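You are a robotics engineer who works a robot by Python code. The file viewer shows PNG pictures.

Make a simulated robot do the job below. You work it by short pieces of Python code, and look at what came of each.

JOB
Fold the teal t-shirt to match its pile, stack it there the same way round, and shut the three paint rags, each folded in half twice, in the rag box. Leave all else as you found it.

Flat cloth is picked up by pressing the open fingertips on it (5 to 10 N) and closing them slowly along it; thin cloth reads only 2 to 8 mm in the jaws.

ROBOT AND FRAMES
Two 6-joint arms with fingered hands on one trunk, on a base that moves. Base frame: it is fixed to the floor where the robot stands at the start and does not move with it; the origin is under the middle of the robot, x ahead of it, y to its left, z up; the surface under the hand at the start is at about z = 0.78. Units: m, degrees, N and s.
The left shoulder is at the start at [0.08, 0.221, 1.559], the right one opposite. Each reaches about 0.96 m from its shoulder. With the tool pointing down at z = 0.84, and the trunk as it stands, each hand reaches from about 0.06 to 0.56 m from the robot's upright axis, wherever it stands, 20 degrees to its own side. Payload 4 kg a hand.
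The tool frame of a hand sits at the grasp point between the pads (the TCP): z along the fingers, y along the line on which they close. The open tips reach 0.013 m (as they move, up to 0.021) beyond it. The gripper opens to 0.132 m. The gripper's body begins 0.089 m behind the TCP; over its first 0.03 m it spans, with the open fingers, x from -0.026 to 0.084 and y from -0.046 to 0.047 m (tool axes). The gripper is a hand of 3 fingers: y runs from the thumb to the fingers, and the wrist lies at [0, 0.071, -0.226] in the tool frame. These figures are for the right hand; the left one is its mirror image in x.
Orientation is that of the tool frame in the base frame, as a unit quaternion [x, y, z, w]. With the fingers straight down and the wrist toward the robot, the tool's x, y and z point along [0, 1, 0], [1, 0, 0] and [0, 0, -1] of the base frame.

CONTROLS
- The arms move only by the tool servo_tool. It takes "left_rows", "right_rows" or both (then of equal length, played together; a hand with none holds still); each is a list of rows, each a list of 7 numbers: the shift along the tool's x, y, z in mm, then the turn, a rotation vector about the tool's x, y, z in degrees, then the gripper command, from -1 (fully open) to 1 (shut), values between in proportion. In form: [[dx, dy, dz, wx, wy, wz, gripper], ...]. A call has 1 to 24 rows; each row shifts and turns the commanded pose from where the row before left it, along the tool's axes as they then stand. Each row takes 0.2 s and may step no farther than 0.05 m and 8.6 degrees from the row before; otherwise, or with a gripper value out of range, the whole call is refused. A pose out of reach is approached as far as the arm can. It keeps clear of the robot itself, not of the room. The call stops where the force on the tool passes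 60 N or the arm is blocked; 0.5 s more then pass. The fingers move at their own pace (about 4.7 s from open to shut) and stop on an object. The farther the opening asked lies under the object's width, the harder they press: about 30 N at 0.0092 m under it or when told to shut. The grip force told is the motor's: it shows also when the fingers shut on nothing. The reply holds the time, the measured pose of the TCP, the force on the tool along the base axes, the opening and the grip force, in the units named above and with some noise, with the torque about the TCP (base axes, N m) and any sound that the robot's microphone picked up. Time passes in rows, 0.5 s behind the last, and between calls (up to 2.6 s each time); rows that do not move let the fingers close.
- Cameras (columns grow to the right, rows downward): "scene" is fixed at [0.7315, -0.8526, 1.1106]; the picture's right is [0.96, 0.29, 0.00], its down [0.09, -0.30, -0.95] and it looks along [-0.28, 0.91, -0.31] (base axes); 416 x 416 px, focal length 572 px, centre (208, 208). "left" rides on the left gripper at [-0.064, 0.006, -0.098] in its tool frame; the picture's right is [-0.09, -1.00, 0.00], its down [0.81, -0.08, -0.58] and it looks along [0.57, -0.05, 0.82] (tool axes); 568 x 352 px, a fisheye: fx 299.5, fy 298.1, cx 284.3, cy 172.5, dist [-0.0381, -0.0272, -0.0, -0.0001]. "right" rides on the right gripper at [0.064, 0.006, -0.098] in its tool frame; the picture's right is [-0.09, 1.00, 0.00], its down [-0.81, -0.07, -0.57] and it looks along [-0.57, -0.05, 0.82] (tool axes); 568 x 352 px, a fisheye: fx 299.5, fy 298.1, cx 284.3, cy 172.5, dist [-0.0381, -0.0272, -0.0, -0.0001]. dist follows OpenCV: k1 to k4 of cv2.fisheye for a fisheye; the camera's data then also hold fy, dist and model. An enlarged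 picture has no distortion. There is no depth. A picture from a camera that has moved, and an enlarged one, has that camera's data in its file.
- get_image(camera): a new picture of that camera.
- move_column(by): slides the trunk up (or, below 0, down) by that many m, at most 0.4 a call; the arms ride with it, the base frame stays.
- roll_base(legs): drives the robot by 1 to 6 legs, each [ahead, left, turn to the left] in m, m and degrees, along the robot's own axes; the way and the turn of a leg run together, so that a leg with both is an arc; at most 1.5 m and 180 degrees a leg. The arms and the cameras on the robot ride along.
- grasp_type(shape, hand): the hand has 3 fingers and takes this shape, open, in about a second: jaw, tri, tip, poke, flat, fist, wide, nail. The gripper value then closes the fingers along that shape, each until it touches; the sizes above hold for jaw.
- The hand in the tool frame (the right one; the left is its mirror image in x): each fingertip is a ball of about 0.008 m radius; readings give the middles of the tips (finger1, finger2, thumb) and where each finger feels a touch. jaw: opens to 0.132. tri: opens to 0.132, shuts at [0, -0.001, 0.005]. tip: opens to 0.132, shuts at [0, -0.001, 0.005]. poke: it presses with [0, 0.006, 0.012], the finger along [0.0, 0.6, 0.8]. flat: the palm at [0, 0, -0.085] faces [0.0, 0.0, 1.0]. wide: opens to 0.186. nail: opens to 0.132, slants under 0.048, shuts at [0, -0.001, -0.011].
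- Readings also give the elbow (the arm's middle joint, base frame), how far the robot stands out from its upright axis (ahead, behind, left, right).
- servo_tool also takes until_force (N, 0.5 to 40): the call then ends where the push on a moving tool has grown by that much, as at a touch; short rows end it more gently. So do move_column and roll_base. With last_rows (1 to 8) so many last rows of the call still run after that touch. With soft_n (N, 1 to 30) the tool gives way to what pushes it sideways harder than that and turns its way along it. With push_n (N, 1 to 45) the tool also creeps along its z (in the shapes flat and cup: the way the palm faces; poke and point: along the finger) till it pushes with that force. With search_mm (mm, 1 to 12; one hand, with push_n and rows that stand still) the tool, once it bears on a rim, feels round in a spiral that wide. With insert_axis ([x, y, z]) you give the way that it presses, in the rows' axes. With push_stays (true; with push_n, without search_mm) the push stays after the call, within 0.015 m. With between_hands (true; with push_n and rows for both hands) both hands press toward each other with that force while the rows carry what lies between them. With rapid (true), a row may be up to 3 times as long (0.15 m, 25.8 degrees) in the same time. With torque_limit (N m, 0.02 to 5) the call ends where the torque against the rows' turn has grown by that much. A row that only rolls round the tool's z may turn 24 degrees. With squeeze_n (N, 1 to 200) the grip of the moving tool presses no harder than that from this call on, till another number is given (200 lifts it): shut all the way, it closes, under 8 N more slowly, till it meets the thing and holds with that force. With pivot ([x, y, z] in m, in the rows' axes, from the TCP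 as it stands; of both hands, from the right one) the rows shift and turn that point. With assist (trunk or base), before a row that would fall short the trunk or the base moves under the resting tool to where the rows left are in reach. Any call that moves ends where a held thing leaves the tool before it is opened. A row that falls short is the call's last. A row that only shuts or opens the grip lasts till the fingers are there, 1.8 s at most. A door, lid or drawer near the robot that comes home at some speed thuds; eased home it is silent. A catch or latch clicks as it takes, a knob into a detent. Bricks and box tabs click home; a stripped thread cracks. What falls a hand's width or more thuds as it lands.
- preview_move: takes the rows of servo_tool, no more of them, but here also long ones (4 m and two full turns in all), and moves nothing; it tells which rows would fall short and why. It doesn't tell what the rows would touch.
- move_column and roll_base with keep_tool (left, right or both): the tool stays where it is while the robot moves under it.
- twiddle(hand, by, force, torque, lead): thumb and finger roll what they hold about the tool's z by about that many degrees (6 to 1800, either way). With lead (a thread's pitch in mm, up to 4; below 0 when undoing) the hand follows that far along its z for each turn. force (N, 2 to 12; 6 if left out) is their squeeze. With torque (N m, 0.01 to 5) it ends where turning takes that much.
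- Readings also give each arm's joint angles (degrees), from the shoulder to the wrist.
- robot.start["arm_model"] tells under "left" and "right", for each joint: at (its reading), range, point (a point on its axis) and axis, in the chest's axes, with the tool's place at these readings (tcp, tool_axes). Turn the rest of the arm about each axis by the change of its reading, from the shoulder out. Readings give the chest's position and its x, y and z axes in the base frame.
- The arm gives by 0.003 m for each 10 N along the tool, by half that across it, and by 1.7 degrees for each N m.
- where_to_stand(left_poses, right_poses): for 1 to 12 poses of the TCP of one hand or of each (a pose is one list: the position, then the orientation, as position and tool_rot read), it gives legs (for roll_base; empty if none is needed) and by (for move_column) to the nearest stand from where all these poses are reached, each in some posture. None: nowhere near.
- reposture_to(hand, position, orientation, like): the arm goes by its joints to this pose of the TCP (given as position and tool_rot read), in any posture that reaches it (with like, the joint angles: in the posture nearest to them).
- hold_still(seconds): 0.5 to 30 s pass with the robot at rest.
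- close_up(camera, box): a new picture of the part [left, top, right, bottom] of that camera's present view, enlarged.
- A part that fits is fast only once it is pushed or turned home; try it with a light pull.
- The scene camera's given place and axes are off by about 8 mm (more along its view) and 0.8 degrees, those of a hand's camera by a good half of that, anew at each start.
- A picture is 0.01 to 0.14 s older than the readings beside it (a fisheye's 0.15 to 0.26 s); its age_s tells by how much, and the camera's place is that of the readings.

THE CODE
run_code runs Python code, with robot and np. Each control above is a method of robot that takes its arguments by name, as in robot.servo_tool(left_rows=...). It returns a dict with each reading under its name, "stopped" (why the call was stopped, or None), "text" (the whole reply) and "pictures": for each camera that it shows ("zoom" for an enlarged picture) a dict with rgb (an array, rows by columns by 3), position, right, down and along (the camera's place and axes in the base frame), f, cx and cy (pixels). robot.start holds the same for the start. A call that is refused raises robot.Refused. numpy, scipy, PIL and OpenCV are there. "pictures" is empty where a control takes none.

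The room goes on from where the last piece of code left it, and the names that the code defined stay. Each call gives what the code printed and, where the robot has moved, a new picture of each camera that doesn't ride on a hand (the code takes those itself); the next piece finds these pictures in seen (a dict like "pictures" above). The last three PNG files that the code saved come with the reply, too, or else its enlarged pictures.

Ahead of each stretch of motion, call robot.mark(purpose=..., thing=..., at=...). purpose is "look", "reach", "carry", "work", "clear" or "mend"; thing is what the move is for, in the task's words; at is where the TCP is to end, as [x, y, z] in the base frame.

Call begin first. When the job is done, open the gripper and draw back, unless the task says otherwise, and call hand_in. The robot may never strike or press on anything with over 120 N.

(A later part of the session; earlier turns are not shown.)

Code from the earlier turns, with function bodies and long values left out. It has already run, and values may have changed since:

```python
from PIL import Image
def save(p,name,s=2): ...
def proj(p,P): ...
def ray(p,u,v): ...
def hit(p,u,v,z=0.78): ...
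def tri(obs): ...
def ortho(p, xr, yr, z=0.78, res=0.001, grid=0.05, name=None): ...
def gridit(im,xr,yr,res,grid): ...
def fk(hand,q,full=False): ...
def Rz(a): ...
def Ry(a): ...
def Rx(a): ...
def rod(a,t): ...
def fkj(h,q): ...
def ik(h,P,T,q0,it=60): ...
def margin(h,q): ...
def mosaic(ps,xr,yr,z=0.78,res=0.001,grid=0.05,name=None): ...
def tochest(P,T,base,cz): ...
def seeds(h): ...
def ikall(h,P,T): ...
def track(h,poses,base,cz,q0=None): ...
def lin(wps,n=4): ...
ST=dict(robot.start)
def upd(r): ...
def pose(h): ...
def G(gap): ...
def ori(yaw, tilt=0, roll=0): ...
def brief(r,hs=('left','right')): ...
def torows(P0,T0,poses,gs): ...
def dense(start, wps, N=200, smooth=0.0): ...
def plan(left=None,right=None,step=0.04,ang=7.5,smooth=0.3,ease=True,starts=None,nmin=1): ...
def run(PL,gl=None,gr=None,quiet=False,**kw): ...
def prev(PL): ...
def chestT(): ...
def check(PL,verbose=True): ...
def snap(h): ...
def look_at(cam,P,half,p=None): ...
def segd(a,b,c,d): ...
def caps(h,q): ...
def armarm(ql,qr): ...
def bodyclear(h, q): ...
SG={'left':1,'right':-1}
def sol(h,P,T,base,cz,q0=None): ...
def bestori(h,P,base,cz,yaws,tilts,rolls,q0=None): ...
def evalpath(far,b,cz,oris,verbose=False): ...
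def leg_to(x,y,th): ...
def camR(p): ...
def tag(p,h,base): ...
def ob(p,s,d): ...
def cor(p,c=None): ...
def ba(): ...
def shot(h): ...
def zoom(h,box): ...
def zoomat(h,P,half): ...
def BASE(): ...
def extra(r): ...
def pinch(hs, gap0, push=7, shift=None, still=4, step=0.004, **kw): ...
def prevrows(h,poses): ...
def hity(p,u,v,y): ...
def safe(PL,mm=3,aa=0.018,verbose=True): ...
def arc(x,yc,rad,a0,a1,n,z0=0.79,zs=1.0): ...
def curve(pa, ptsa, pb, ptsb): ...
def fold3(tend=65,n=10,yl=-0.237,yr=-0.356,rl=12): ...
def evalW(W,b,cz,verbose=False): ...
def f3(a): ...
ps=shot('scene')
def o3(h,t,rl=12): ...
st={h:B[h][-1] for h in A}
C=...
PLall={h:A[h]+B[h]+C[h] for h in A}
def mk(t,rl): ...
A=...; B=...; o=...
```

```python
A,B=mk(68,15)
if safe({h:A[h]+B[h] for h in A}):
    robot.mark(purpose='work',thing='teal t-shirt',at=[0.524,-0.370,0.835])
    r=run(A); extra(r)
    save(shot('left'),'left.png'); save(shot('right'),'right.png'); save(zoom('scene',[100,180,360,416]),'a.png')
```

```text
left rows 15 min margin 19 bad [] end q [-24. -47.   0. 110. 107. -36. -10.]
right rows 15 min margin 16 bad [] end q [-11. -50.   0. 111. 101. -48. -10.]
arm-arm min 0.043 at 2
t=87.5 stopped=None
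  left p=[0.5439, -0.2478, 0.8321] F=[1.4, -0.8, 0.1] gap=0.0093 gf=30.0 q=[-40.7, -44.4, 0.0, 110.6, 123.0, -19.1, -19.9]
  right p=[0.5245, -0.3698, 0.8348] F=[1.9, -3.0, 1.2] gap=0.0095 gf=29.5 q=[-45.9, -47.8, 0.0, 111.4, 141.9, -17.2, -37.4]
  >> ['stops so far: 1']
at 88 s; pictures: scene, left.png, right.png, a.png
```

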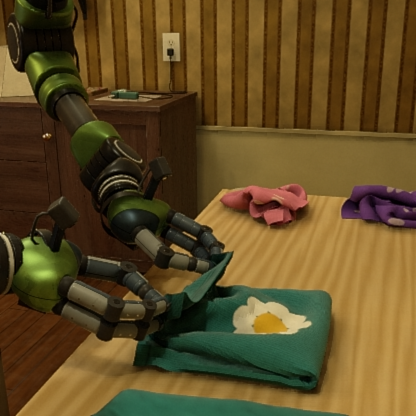

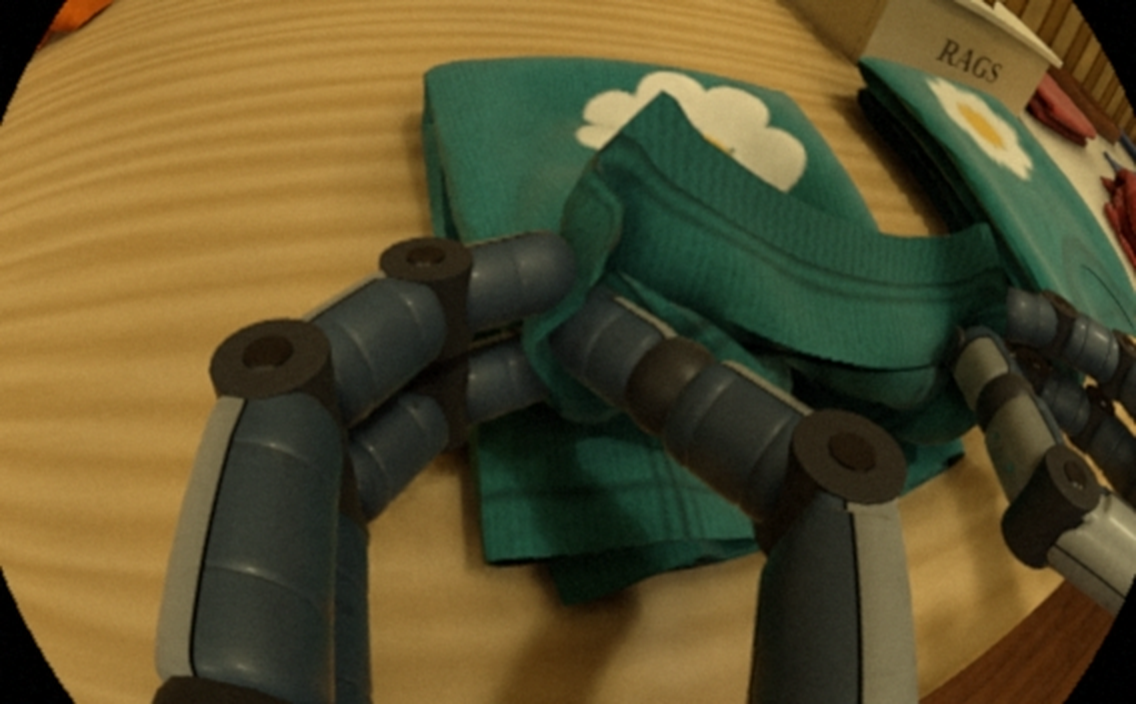

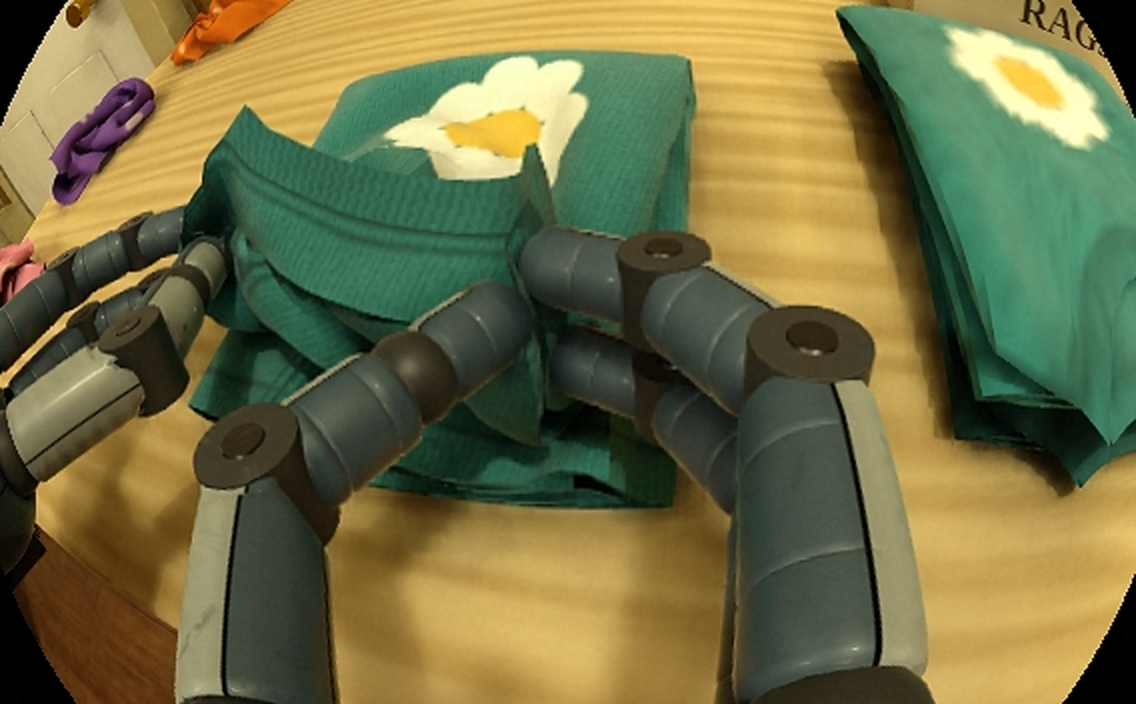

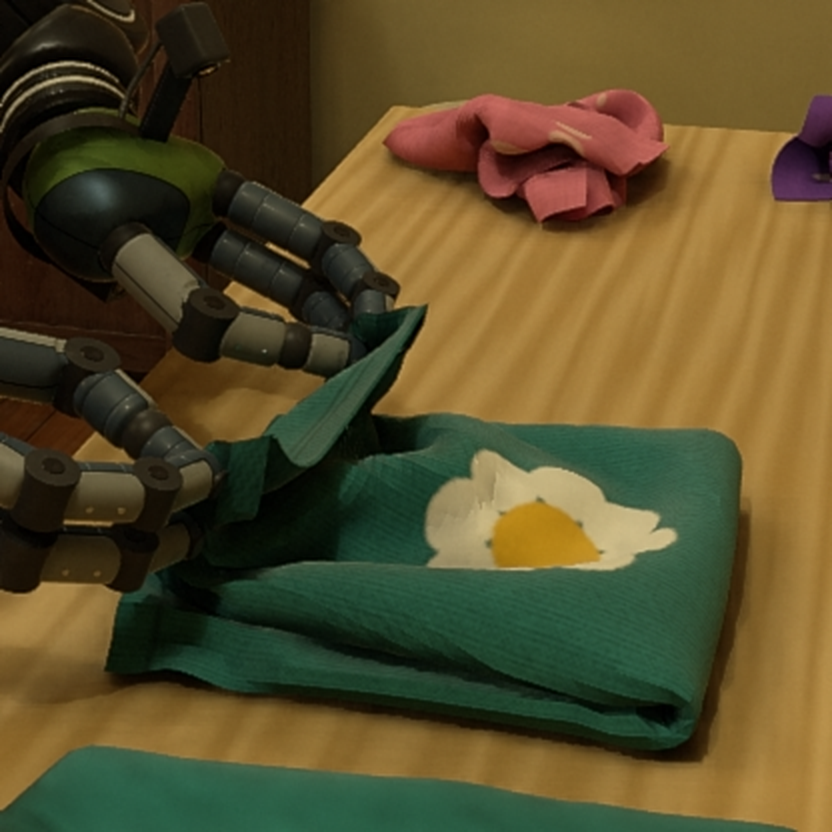

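```python
B,_=plan(left=[([0.528,-0.232,0.831],o3('left',68,17))],right=[([0.509,-0.386,0.832],o3('right',68,17))],nmin=7,ease=False)
gs=[G(g) for g in (0.015,0.02,0.025,0.03,0.035,0.04,0.04)]
if safe(B):
    robot.mark(purpose='clear',thing='teal t-shirt',at=[0.43,-0.386,0.832])
    r=run(B,gl=gs,gr=gs); extra(r)
    save(zoom('scene',[100,180,360,416]),'b.png')
    r=upd(robot.roll_base(legs=[[-0.08,0,0]])); brief(r); extra(r); print(ST['robot x, y, heading'])
    save(shot('right'),'right.png'); save(zoom('scene',[100,180,360,416]),'a.png')
```

```text
left rows 7 min margin 19 bad [] end q [-24. -47.   0. 110. 107. -36. -10.]
right rows 7 min margin 16 bad [] end q [-11. -50.   0. 111. 101. -48. -10.]
arm-arm min 0.048 at 0
t=89.7 stopped=None
  left p=[0.5272, -0.232, 0.8309] F=[1.3, -1.1, -0.3] gap=0.0389 gf=0.0 q=[-25.1, -47.0, 0.0, 110.1, 108.7, -35.4, -11.5]
  right p=[0.5079, -0.3858, 0.8317] F=[1.2, -3.2, 1.4] gap=0.04 gf=0.0 q=[-17.5, -50.2, 0.0, 110.5, 106.7, -42.1, -13.2]
  >> ['stops so far: 1']
t=92.2 stopped=None
  left p=[0.4479, -0.2331, 0.8312] F=[1.5, -1.1, 0.4] gap=0.0389 gf=0.2 q=[-25.6, -47.1, 0.0, 110.3, 108.9, -35.1, -11.5]
  right p=[0.4291, -0.3865, 0.8317] F=[1.0, -3.5, 1.2] gap=0.04 gf=0.0 q=[-16.9, -50.2, 0.0, 110.5, 106.2, -42.6, -13.0]
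  >> ['stops so far: 1']
[0.153, -0.3066, 0.5]
at 92 s; pictures: scene, b.png, right.png, a.png
```

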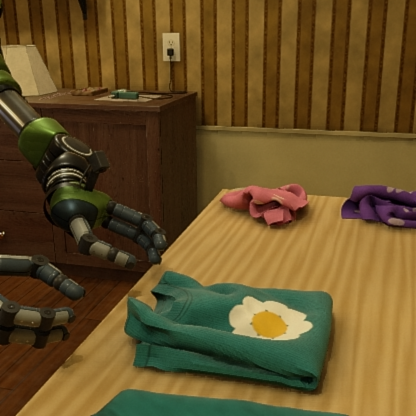

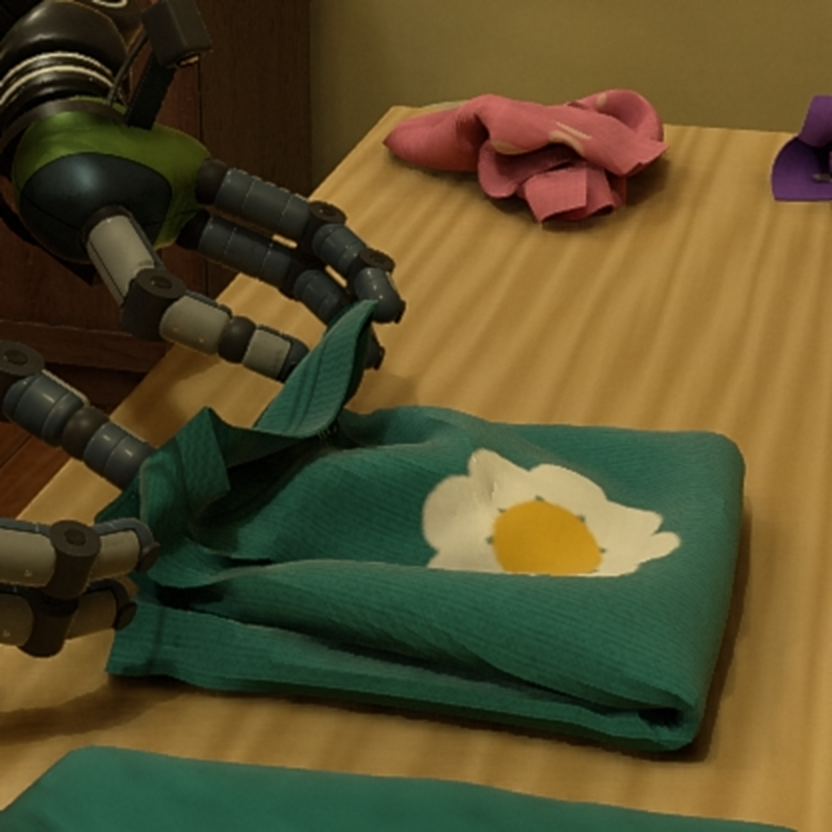

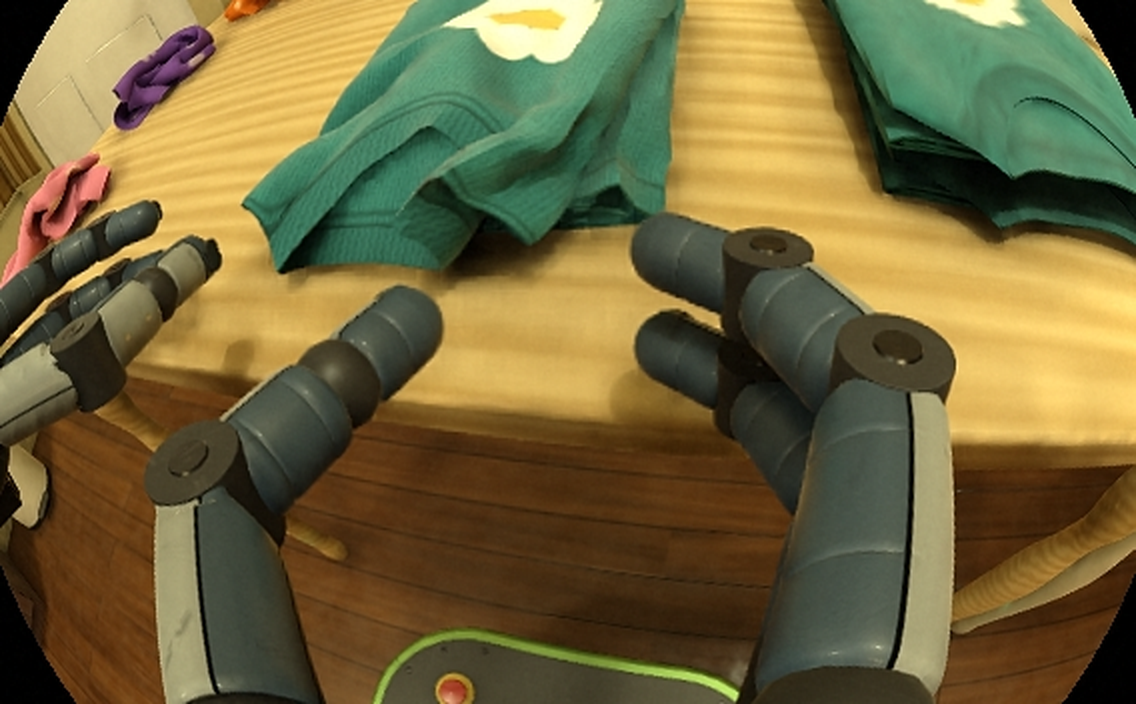

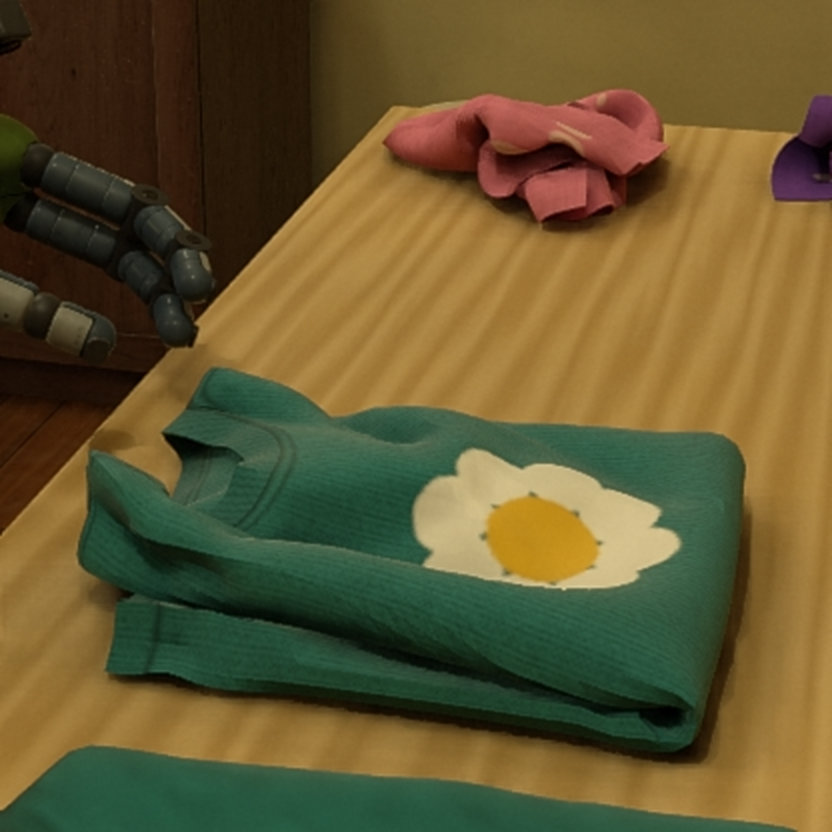

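```python
PL,_=plan(left=[([0.48,-0.225,0.89],o3('left',45,14)),([0.55,-0.225,0.92],o3('left',15,12))],right=[([0.475,-0.392,0.89],o3('right',45,14)),([0.55,-0.395,0.92],o3('right',15,12))],smooth=0.5,step=0.03)
if safe(PL):
    robot.mark(purpose='reach',thing='folded teal t-shirt',at=[0.55,-0.395,0.92])
    r=run(PL,gl=G(0.05),gr=G(0.05)); extra(r)
    vr=[zoom('right',b) for b in ([60,0,380,170],[100,60,360,300])]; vl=[zoom('left',b) for b in ([190,0,510,170],[210,60,470,300])]
    a=mosaic(vr,(0.44,0.74),(-0.44,-0.18),z=0.81,res=0.0005,grid=0.02); b=mosaic(vl,(0.44,0.74),(-0.44,-0.18),z=0.81,res=0.0005,grid=0.02)
    Image.fromarray(np.hstack([a,b])).save('a.png'); pr=shot('right'); pl=shot('left'); save(pr,'right.png'); save(pl,'left.png')
```

```text
left rows 9 min margin 12 bad [] end q [ -6. -14.   0. 130.  50. -93. 102.]
right rows 9 min margin 12 bad [] end q [ -2. -15.   0. 130.  52. -95. 100.]
arm-arm min 0.076 at 0
t=94.5 stopped=None
  left p=[0.5503, -0.2247, 0.9199] F=[0.6, -0.1, -0.4] gap=0.0489 gf=0.1 q=[-6.0, -14.6, 0.0, 130.7, 50.2, -92.8, 101.8]
  right p=[0.5502, -0.3949, 0.92] F=[-0.5, -0.7, 1.0] gap=0.0504 gf=0.0 q=[-2.5, -15.2, 0.0, 131.1, 51.5, -94.8, 100.1]
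  >> ['stops so far: 1']
at 95 s; pictures: scene, a.png, right.png, left.png
```

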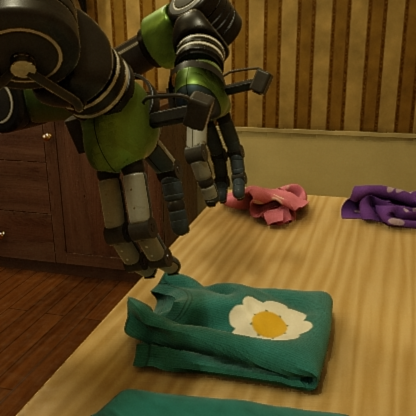

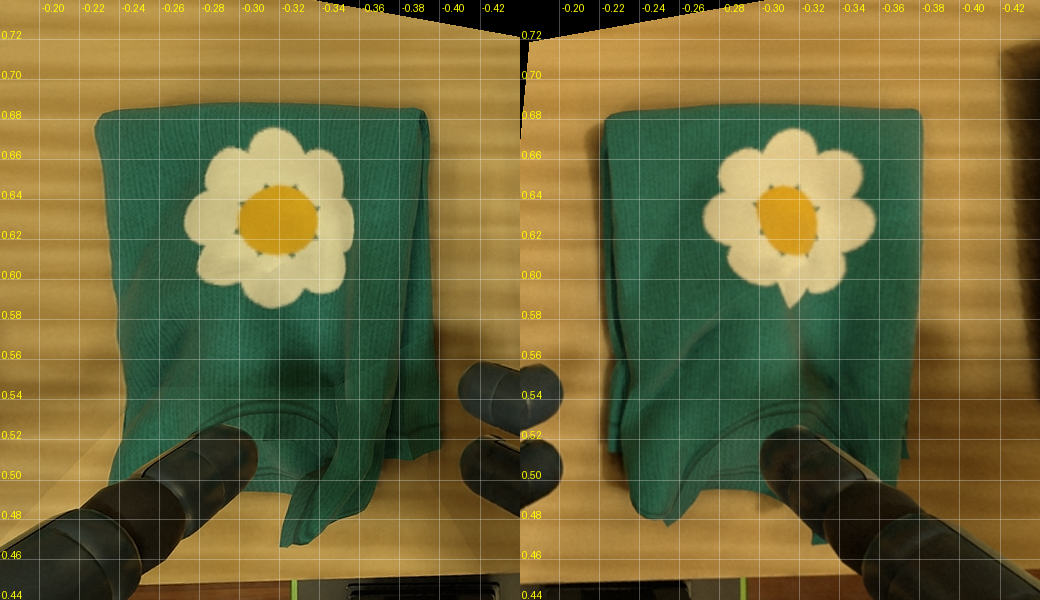

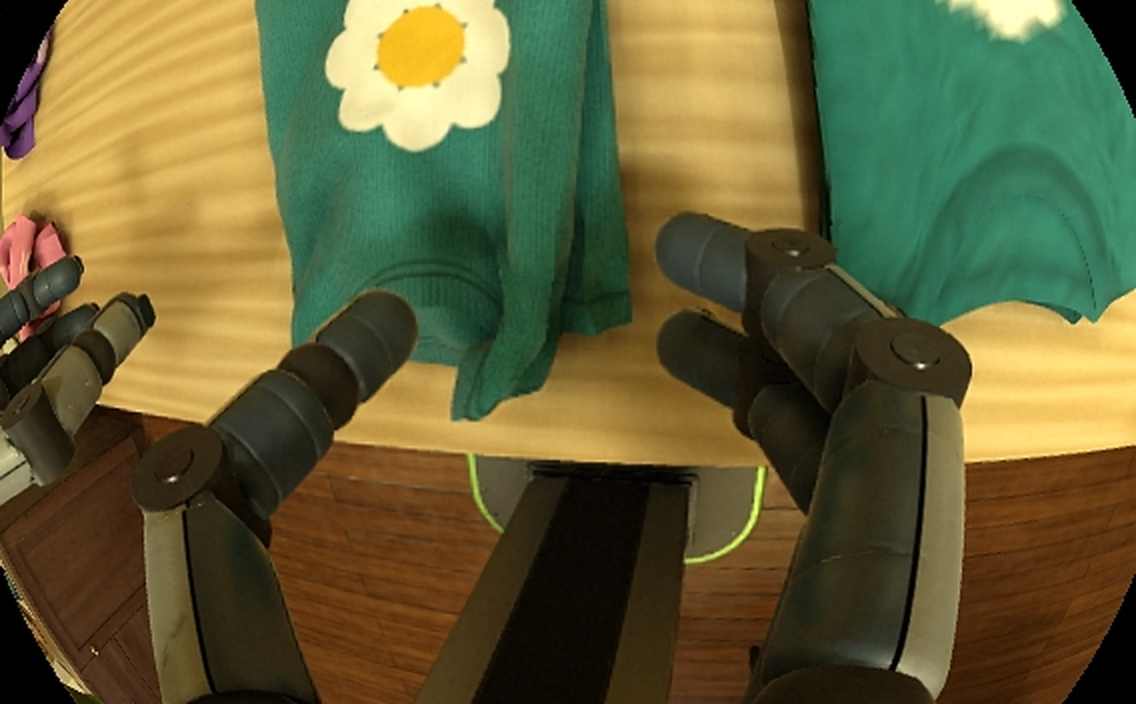

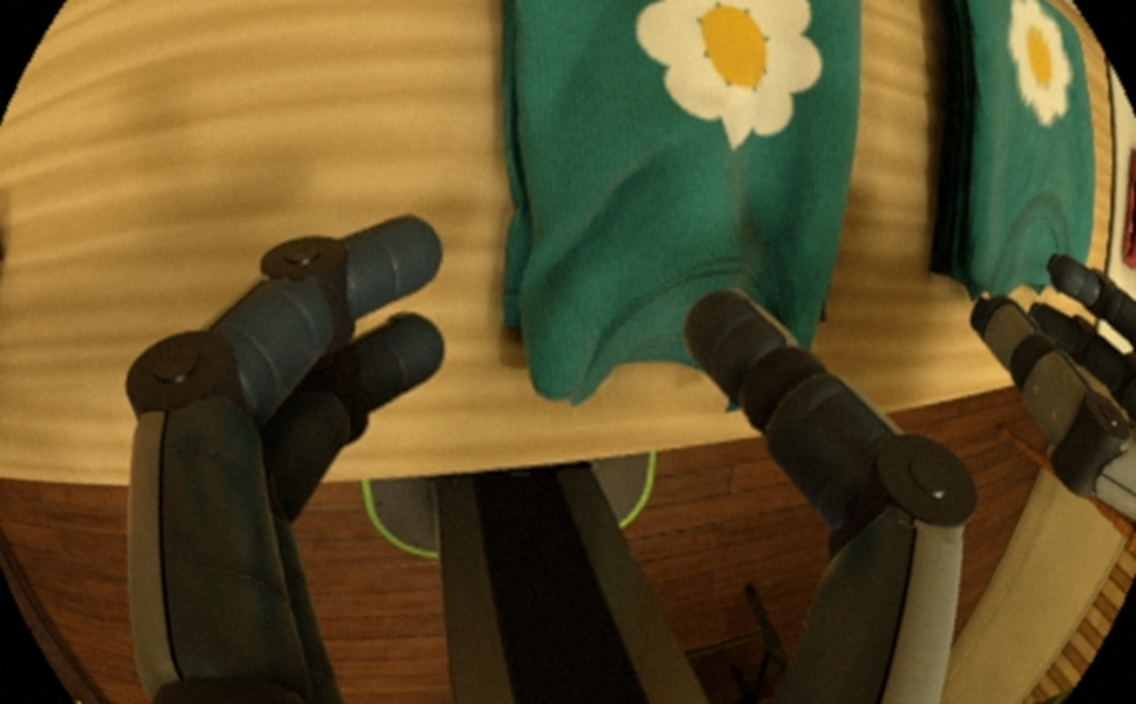

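```python
def tipPose(tip,gap,T,side=1):
    # pose whose finger pair (side=1) or thumb (side=-1) has its middle at tip
    a=max(gap/2+0.008,0.009); return (np.array(tip,float)-side*a*T[:,1]-0.004*T[:,2],T)
def sideClose(h,x,y0,y1,g0,r0,r1,n,z=0.7885,yaw=0):
    out=[];gs=[]
    for k in range(n+1):
        u=k/n; g=g0*(1-u)+0.003*u; out.append(tipPose([x,y0+(y1-y0)*u,z],g,Rz(yaw)@o3(h,0,r0+(r1-r0)*u))); gs.append(G(g) if k<n else 1.0)
    return out,gs
cl,gl_=sideClose('left',0.543,-0.214,-0.241,0.046,15,24,9); cr,gr_=sideClose('right',0.543,-0.409,-0.383,0.05,15,24,9)
A,_=plan(left=[(cl[0][0]+[0,0.002,0.04],cl[0][1]),cl[0]],right=[(cr[0][0]+[0,-0.002,0.04],cr[0][1]),cr[0]],smooth=0.4,step=0.02)
Bc={'left':cl[1:]+[cl[-1]]*2,'right':cr[1:]+[cr[-1]]*2}
print(cl[0][0],cl[-1][0],cr[0][0],cr[-1][0])
if safe({h:A[h]+Bc[h] for h in A}):
    robot.mark(purpose='reach',thing='folded teal t-shirt',at=list(map(float,cr[-1][0])))
    r=run(A,gl=gl_[0],gr=gr_[0]); extra(r)
    save(zoom('scene',[100,200,340,416]),'b.png')
    if max(abs(np.array(ST['left_wrist_force'])).max(),abs(np.array(ST['right_wrist_force'])).max())<15:
        r=run(Bc,gl=gl_[1:]+[1.0]*2,gr=gr_[1:]+[1.0]*2); extra(r); print(ST['left_fingertips'],ST['right_fingertips'])
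    save(shot('left'),'left.png'); save(shot('right'),'right.png')
```

```text
[ 0.543  -0.2429  0.8004] [ 0.543  -0.2481  0.796 ] [ 0.543  -0.3782  0.8009] [ 0.543  -0.3759  0.796 ]
left rows 19 min margin 19 bad [] end q [ -2. -10.   0. 102.  64. -89.  93.]
right rows 19 min margin 18 bad [] end q [  2. -11.   0. 102.  64. -92.  91.]
arm-arm min 0.048 at 16
t=96.7 stopped=None
  left p=[0.5434, -0.2431, 0.8016] F=[-0.2, 0.6, 4.9] gap=0.0464 gf=0.0 q=[-6.6, -10.5, 0.0, 107.1, 54.5, -88.7, 98.7]
  right p=[0.5434, -0.3785, 0.8021] F=[0.2, -0.8, 3.8] gap=0.0504 gf=0.0 q=[-3.2, -11.2, 0.0, 107.8, 54.8, -90.6, 97.4]
  >> ['stops so far: 1']
t=99.7 stopped=None
  left p=[0.5435, -0.2478, 0.7966] F=[-0.2, -0.6, 5.5] gap=0.0127 gf=29.8 q=[-1.8, -10.5, 0.0, 102.4, 64.3, -89.5, 92.5]
  right p=[0.5434, -0.3756, 0.7951] F=[-0.8, 0.1, 4.7] gap=0.0118 gf=30.1 q=[1.8, -10.9, 0.0, 102.6, 64.0, -92.2, 90.9]
  >> ['stops so far: 1']
[[-0.0125, 0.0079, 0.0027], [0.0118, 0.0068, 0.0015], [0.0003, -0.0099, -0.0002]] [[0.0117, 0.0065, 0.003], [-0.0123, 0.0085, 0.0022], [0.0002, -0.0092, 0.0003]]
at 100 s; pictures: scene, b.png, left.png, right.png
```

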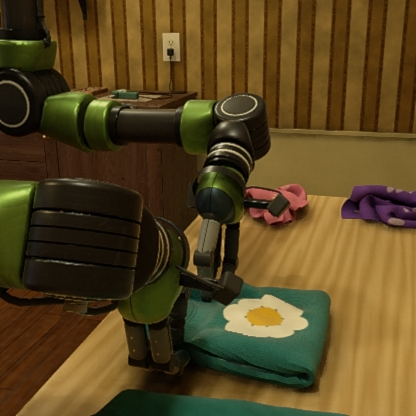

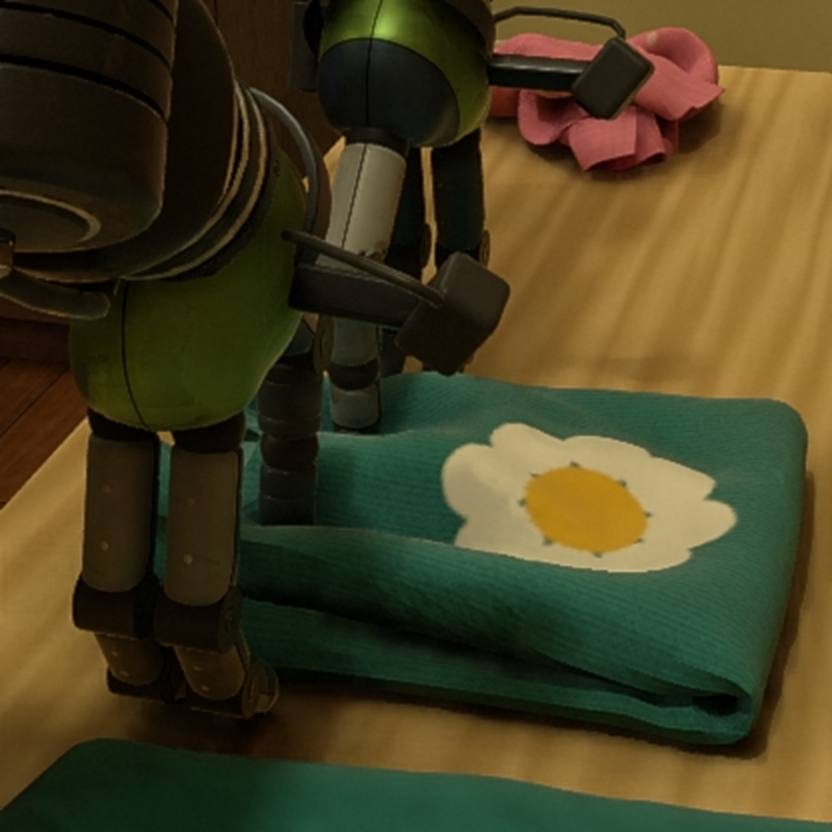

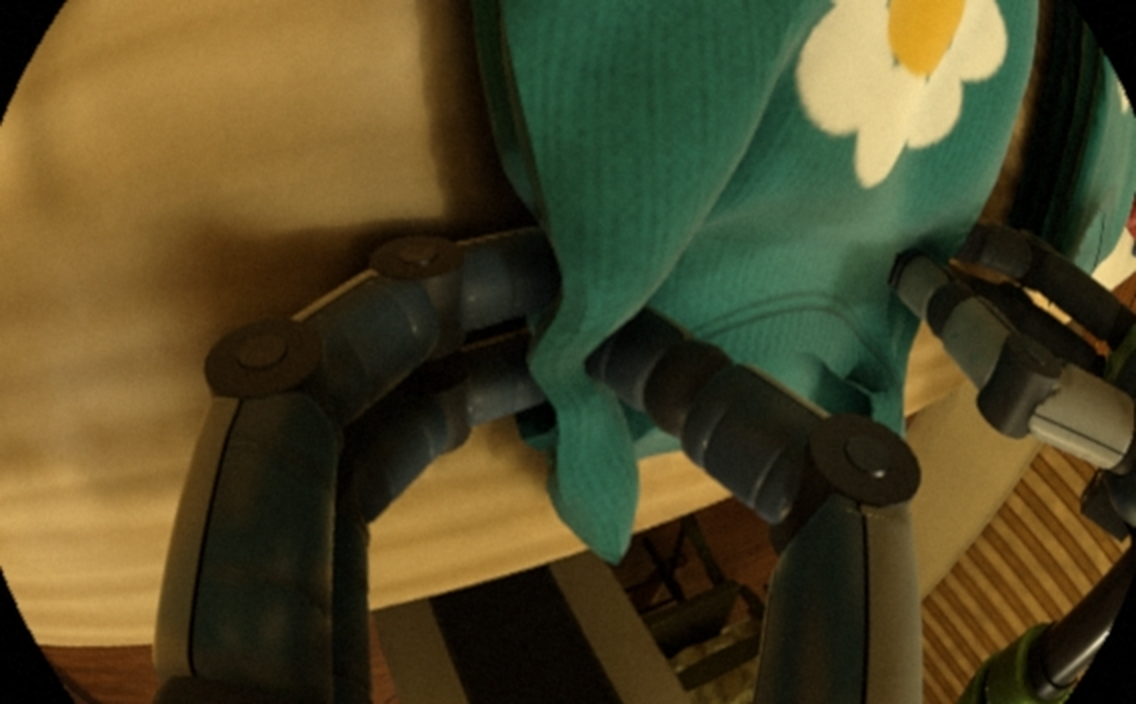

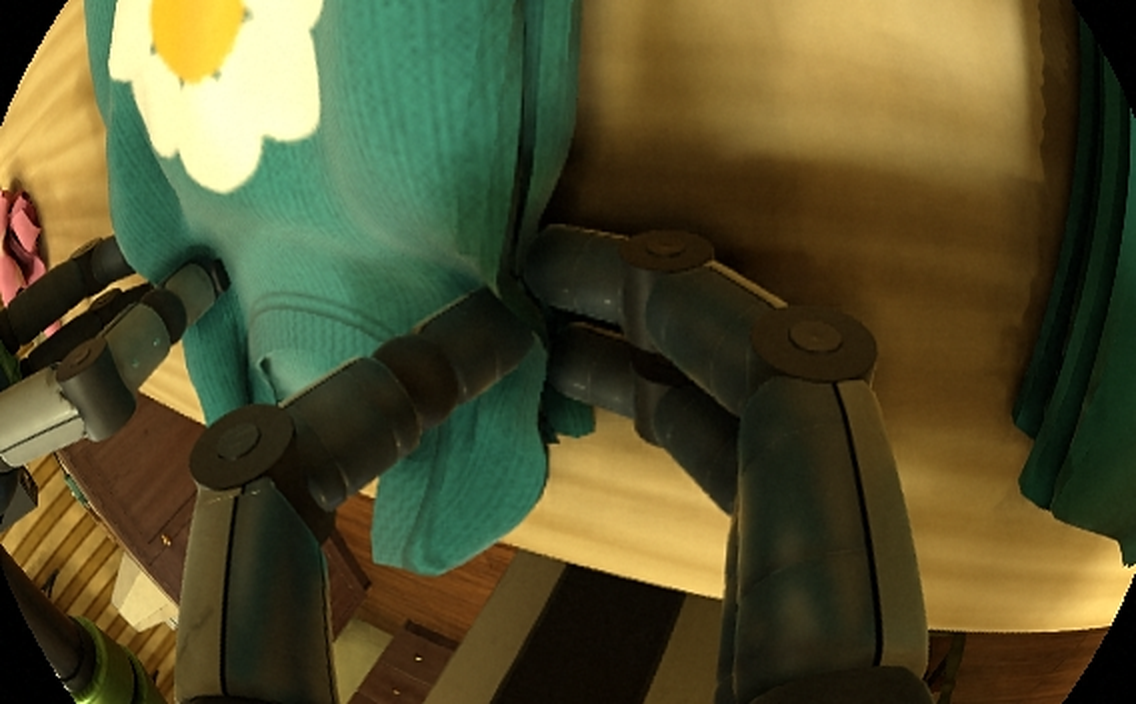

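```python
PL,_=plan(left=[([0.556,-0.247,0.86],o3('left',10,22))],right=[([0.556,-0.377,0.86],o3('right',10,22))],step=0.012)
if safe(PL):
    robot.mark(purpose='carry',thing='folded teal t-shirt',at=[0.556,-0.377,0.86])
    r=run(PL); extra(r)
    save(zoom('scene',[100,180,360,416]),'a.png'); save(shot('left'),'left.png'); save(shot('right'),'right.png')
```

```text
left rows 7 min margin 26 bad [] end q [ -3. -13.   0. 115.  61. -89.  94.]
right rows 7 min margin 23 bad [] end q [  1. -13.   0. 116.  62. -92.  92.]
arm-arm min 0.048 at 0
t=105.1 stopped=None
  left p=[0.5557, -0.248, 0.8573] F=[0.2, -2.0, -0.4] gap=0.012 gf=29.7 q=[-3.6, -13.5, 0.0, 115.9, 60.9, -88.4, 93.7]
  right p=[0.5562, -0.3769, 0.8589] F=[-0.5, 0.8, 0.6] gap=0.0108 gf=29.9 q=[0.8, -13.9, 0.0, 116.4, 61.9, -91.5, 92.1]
  >> ['stops so far: 1']
at 106 s; pictures: scene, a.png, left.png, right.png
```

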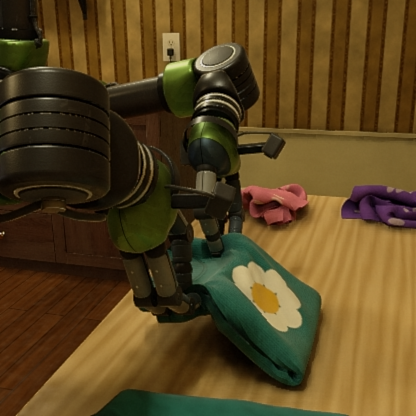

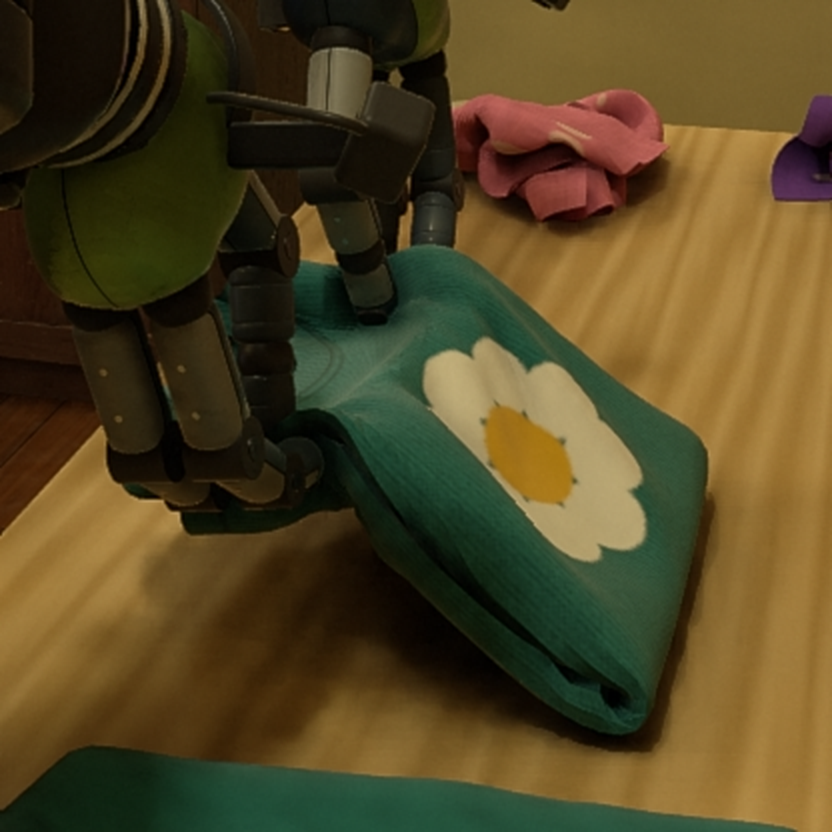

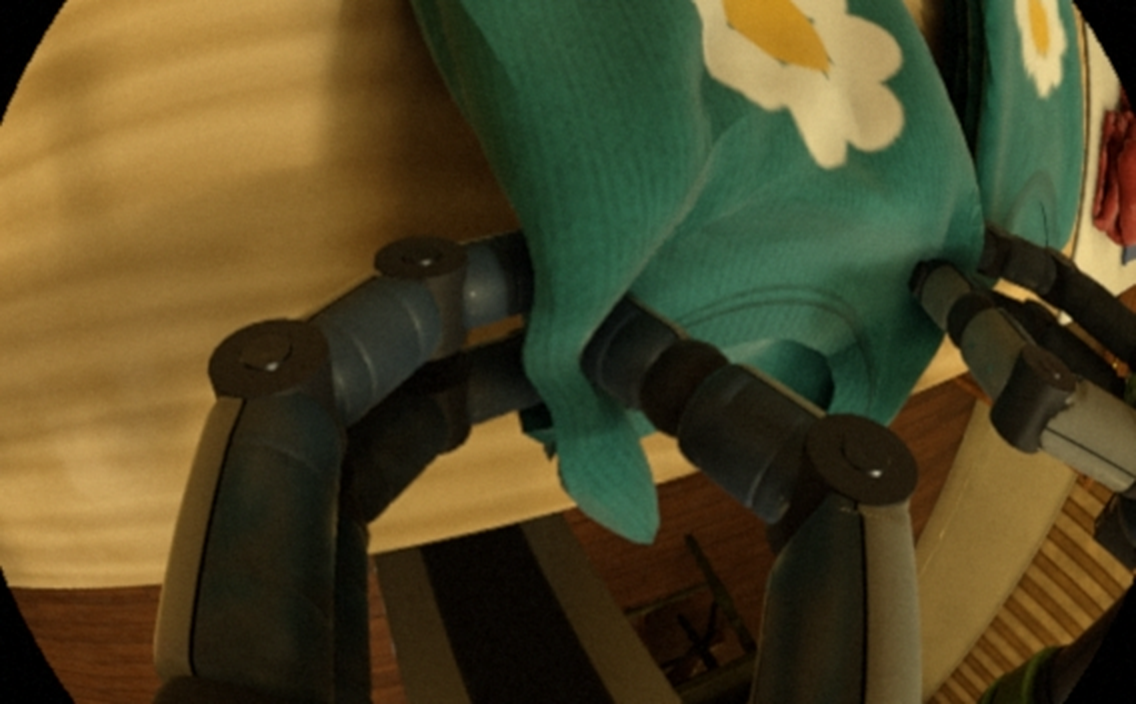

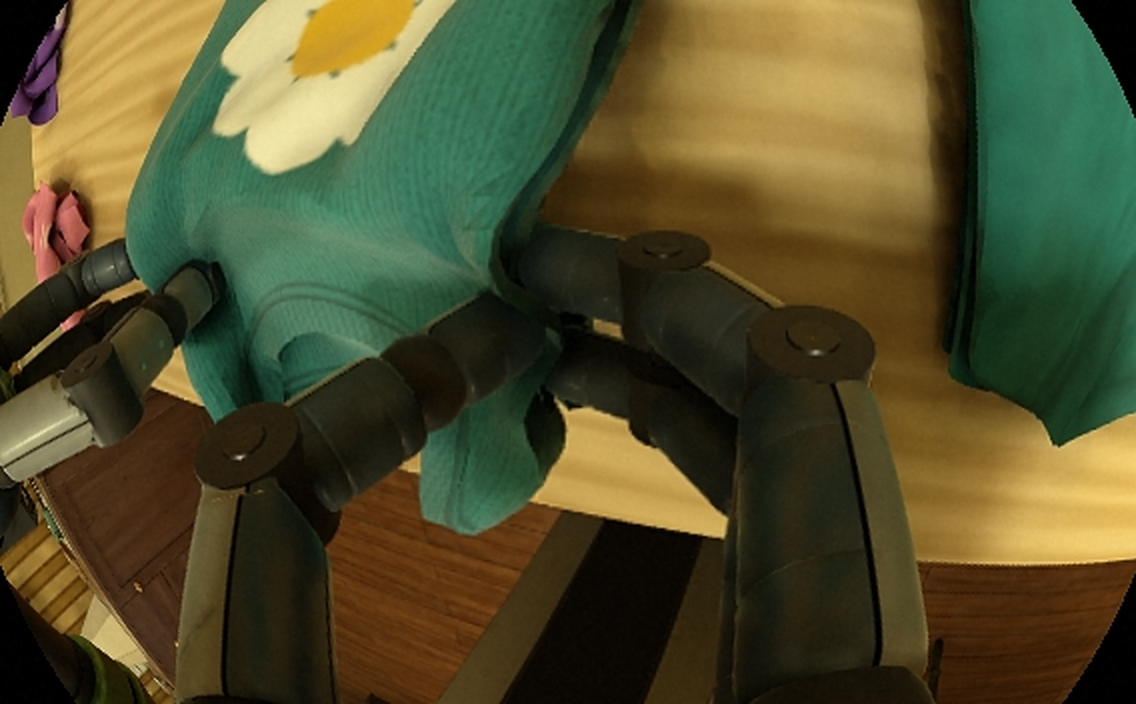

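```python
def pair(c,yaw,t,rl=22,half=0.065):
    Rr=Rz(yaw); c=np.array(c,float)
    return (c+Rr@[0,half,0],Rr@o3('left',t,rl)),(c-Rr@[0,half,0],Rr@o3('right',t,rl))
def pplan(wps,**kw):
    W=[pair(*w) for w in wps]; return plan(left=[w[0] for w in W],right=[w[1] for w in W],**kw)[0]
A=pplan([([0.62,-0.315,0.985],0,15),([0.675,-0.555,0.99],4.5,15)],smooth=0.35,step=0.025)
B=pplan([([0.675,-0.555,0.955],4.5,12),([0.625,-0.56,0.91],4.5,8),([0.594,-0.564,0.835],4.5,0)],starts={h:A[h][-1] for h in A},smooth=0.5,step=0.015)
PLall={h:A[h]+B[h] for h in A}; print(len(A['left']),safe(PLall))
o=check(PLall,False)
for h in o: print([round(margin(h,q)) for q in o[h]],np.round([bodyclear(h,q) for q in o[h]],2))
```

```text
left rows 29 min margin 21 bad [] end q [-38.   9.   0.  88.  50. -58. 120.]
right rows 29 min margin 0 bad [(10, np.float64(0.006)), (11, np.float64(0.02)), (12, np.float64(0.034)), (13, np.float64(0.046)), (14, np.float64(0.058)), (15, np.float64(0.064)), (16, np.float64(0.063)), (17, np.float64(0.062)), (18, np.float64(0.062)), (19, np.float64(0.065)), (20, np.float64(0.069)), (21, np.float64(0.072)), (22, np.float64(0.074)), (23, np.float64(0.076)), (24, np.float64(0.077)), (25, np.float64(0.076)), (26, np.float64(0.075)), (27, np.float64(0.073)), (28, np.float64(0.072))] end q [  35.   12.    0.   85.   60. -115.   76.]
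arm-arm min 0.049 at 0
NOT SAFE ['right hand would fall short: row 11, 12, 13, 14, 15, 16 (row 11: joint 5 at its end (1 is at the shoulder); short by 0.007 m and 0.0 degrees; the last pose is in reach with the trunk moved by 0.15 m; with assist the robot looks for a place from which the rows are in reach)'] [0.049 0.049 0.049 0.05  0.05  0.05  0.05  0.05  0.05  0.05  0.05  0.05  0.052 0.056 0.06  0.063 0.063 0.064 0.065 0.066 0.068 0.07  0.072 0.073 0.074 0.075 0.075 0.075
 0.074]
16 False
[26, 24, 23, 22, 21, 22, 24, 26, 28, 30, 32, 34, 37, 40, 43, 45, 45, 46, 48, 48, 49, 49, 49, 49, 49, 50, 51, 51, 52] [0.08 0.09 0.09 0.09 0.09 0.09 0.09 0.09 0.09 0.09 0.09 0.08 0.08 0.08 0.07 0.07 0.07 0.07 0.07 0.07 0.07 0.07 0.07 0.07 0.07 0.07 0.07 0.07 0.07]
[23, 21, 20, 18, 17, 14, 11, 7, 4, 2, 0, 0, 0, 0, 0, 0, 0, 0, 0, 0, 0, 0, 0, 0, 0, 0, 0, 0, 0] [0.08 0.09 0.09 0.1  0.1  0.1  0.11 0.11 0.12 0.12 0.13 0.14 0.15 0.16 0.18 0.18 0.18 0.18 0.18 0.17 0.17 0.17 0.16 0.16 0.16 0.16 0.16 0.16 0.16]
at 106 s; pictures: scene
```

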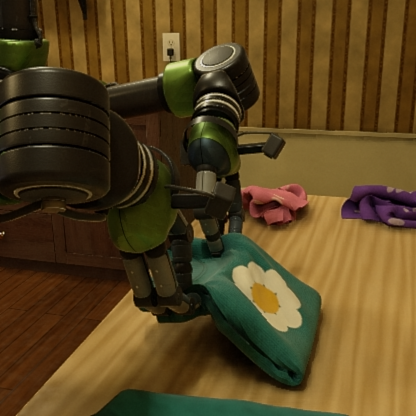

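```python
A=pplan([([0.585,-0.313,0.93],0,14),([0.665,-0.325,0.99],4,16)],smooth=0.5,step=0.02)
if safe(A):
    robot.mark(purpose='carry',thing='folded teal t-shirt',at=[0.67,-0.62,0.99])
    r=run(A); extra(r)
    ps=shot('scene'); save(ps,'b.png')
    print('lowest',hity(ps,315,300,-0.39))
```

```text
left rows 10 min margin 23 bad [] end q [ -5.   5.   0. 120.  58. -92. 110.]
right rows 10 min margin 12 bad [] end q [   3.    8.    0.  115.   66. -103.  103.]
arm-arm min 0.049 at 0
t=108.6 stopped=None
  left p=[0.6601, -0.2599, 0.9907] F=[0.6, -2.2, -0.5] gap=0.012 gf=30.3 q=[-5.2, 4.0, 0.0, 120.6, 58.6, -92.3, 109.9]
  right p=[0.6687, -0.3889, 0.9907] F=[-0.2, 0.6, 1.1] gap=0.0106 gf=30.0 q=[3.0, 7.6, 0.0, 116.1, 66.3, -103.1, 103.3]
  >> ['stops so far: 1']
lowest [ 0.6867 -0.39    0.8769]
at 109 s; pictures: scene, b.png
```

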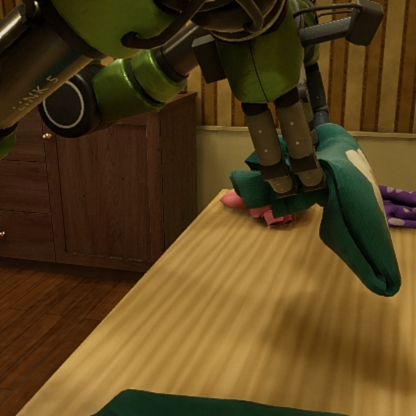

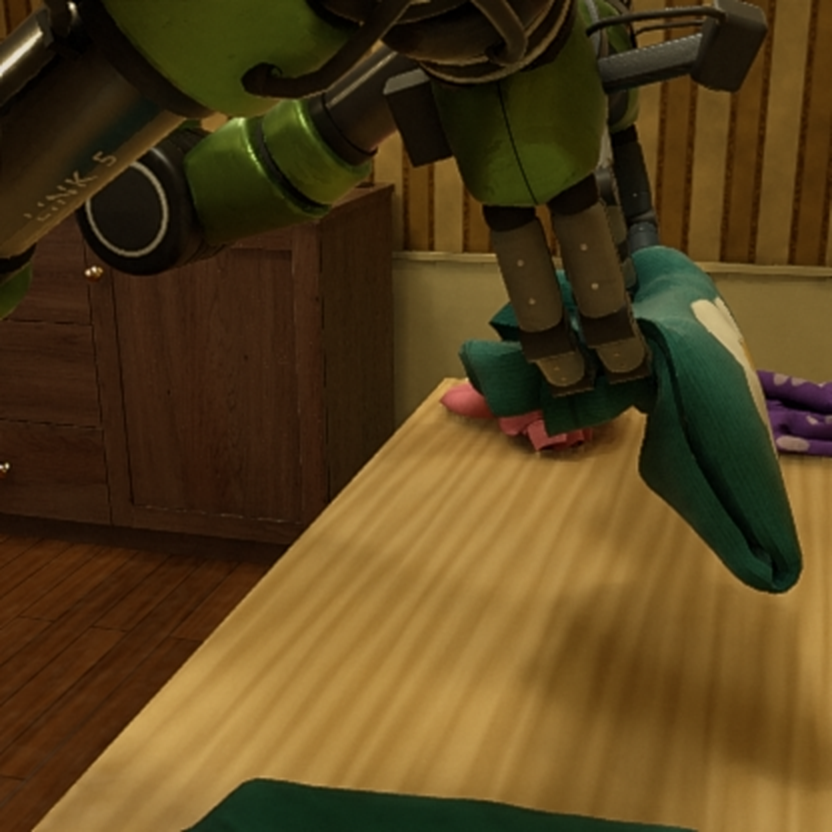

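```python
print(hity(ps,389,296,-0.40),hity(ps,401,283,-0.40))
r=upd(robot.roll_base(legs=[[-0.004,-0.228,0]])); brief(r); extra(r); print(ST['robot x, y, heading'])
save(shot('left'),'left.png'); save(shot('right'),'right.png')
```

```text
[ 0.7482 -0.4     0.8941] [ 0.7566 -0.4     0.907 ]
t=111.0 stopped=None
  left p=[0.6572, -0.4856, 0.9908] F=[0.4, -2.5, -0.5] gap=0.012 gf=29.4 q=[-5.2, 3.9, 0.0, 120.8, 58.4, -92.0, 110.2]
  right p=[0.6656, -0.615, 0.9903] F=[0.2, 0.3, 0.9] gap=0.0106 gf=30.0 q=[3.0, 7.5, 0.0, 116.1, 66.3, -103.1, 103.2]
  >> ['stops so far: 1']
[0.1479, -0.5251, -0.1]
at 112 s; pictures: scene, left.png, right.png
```

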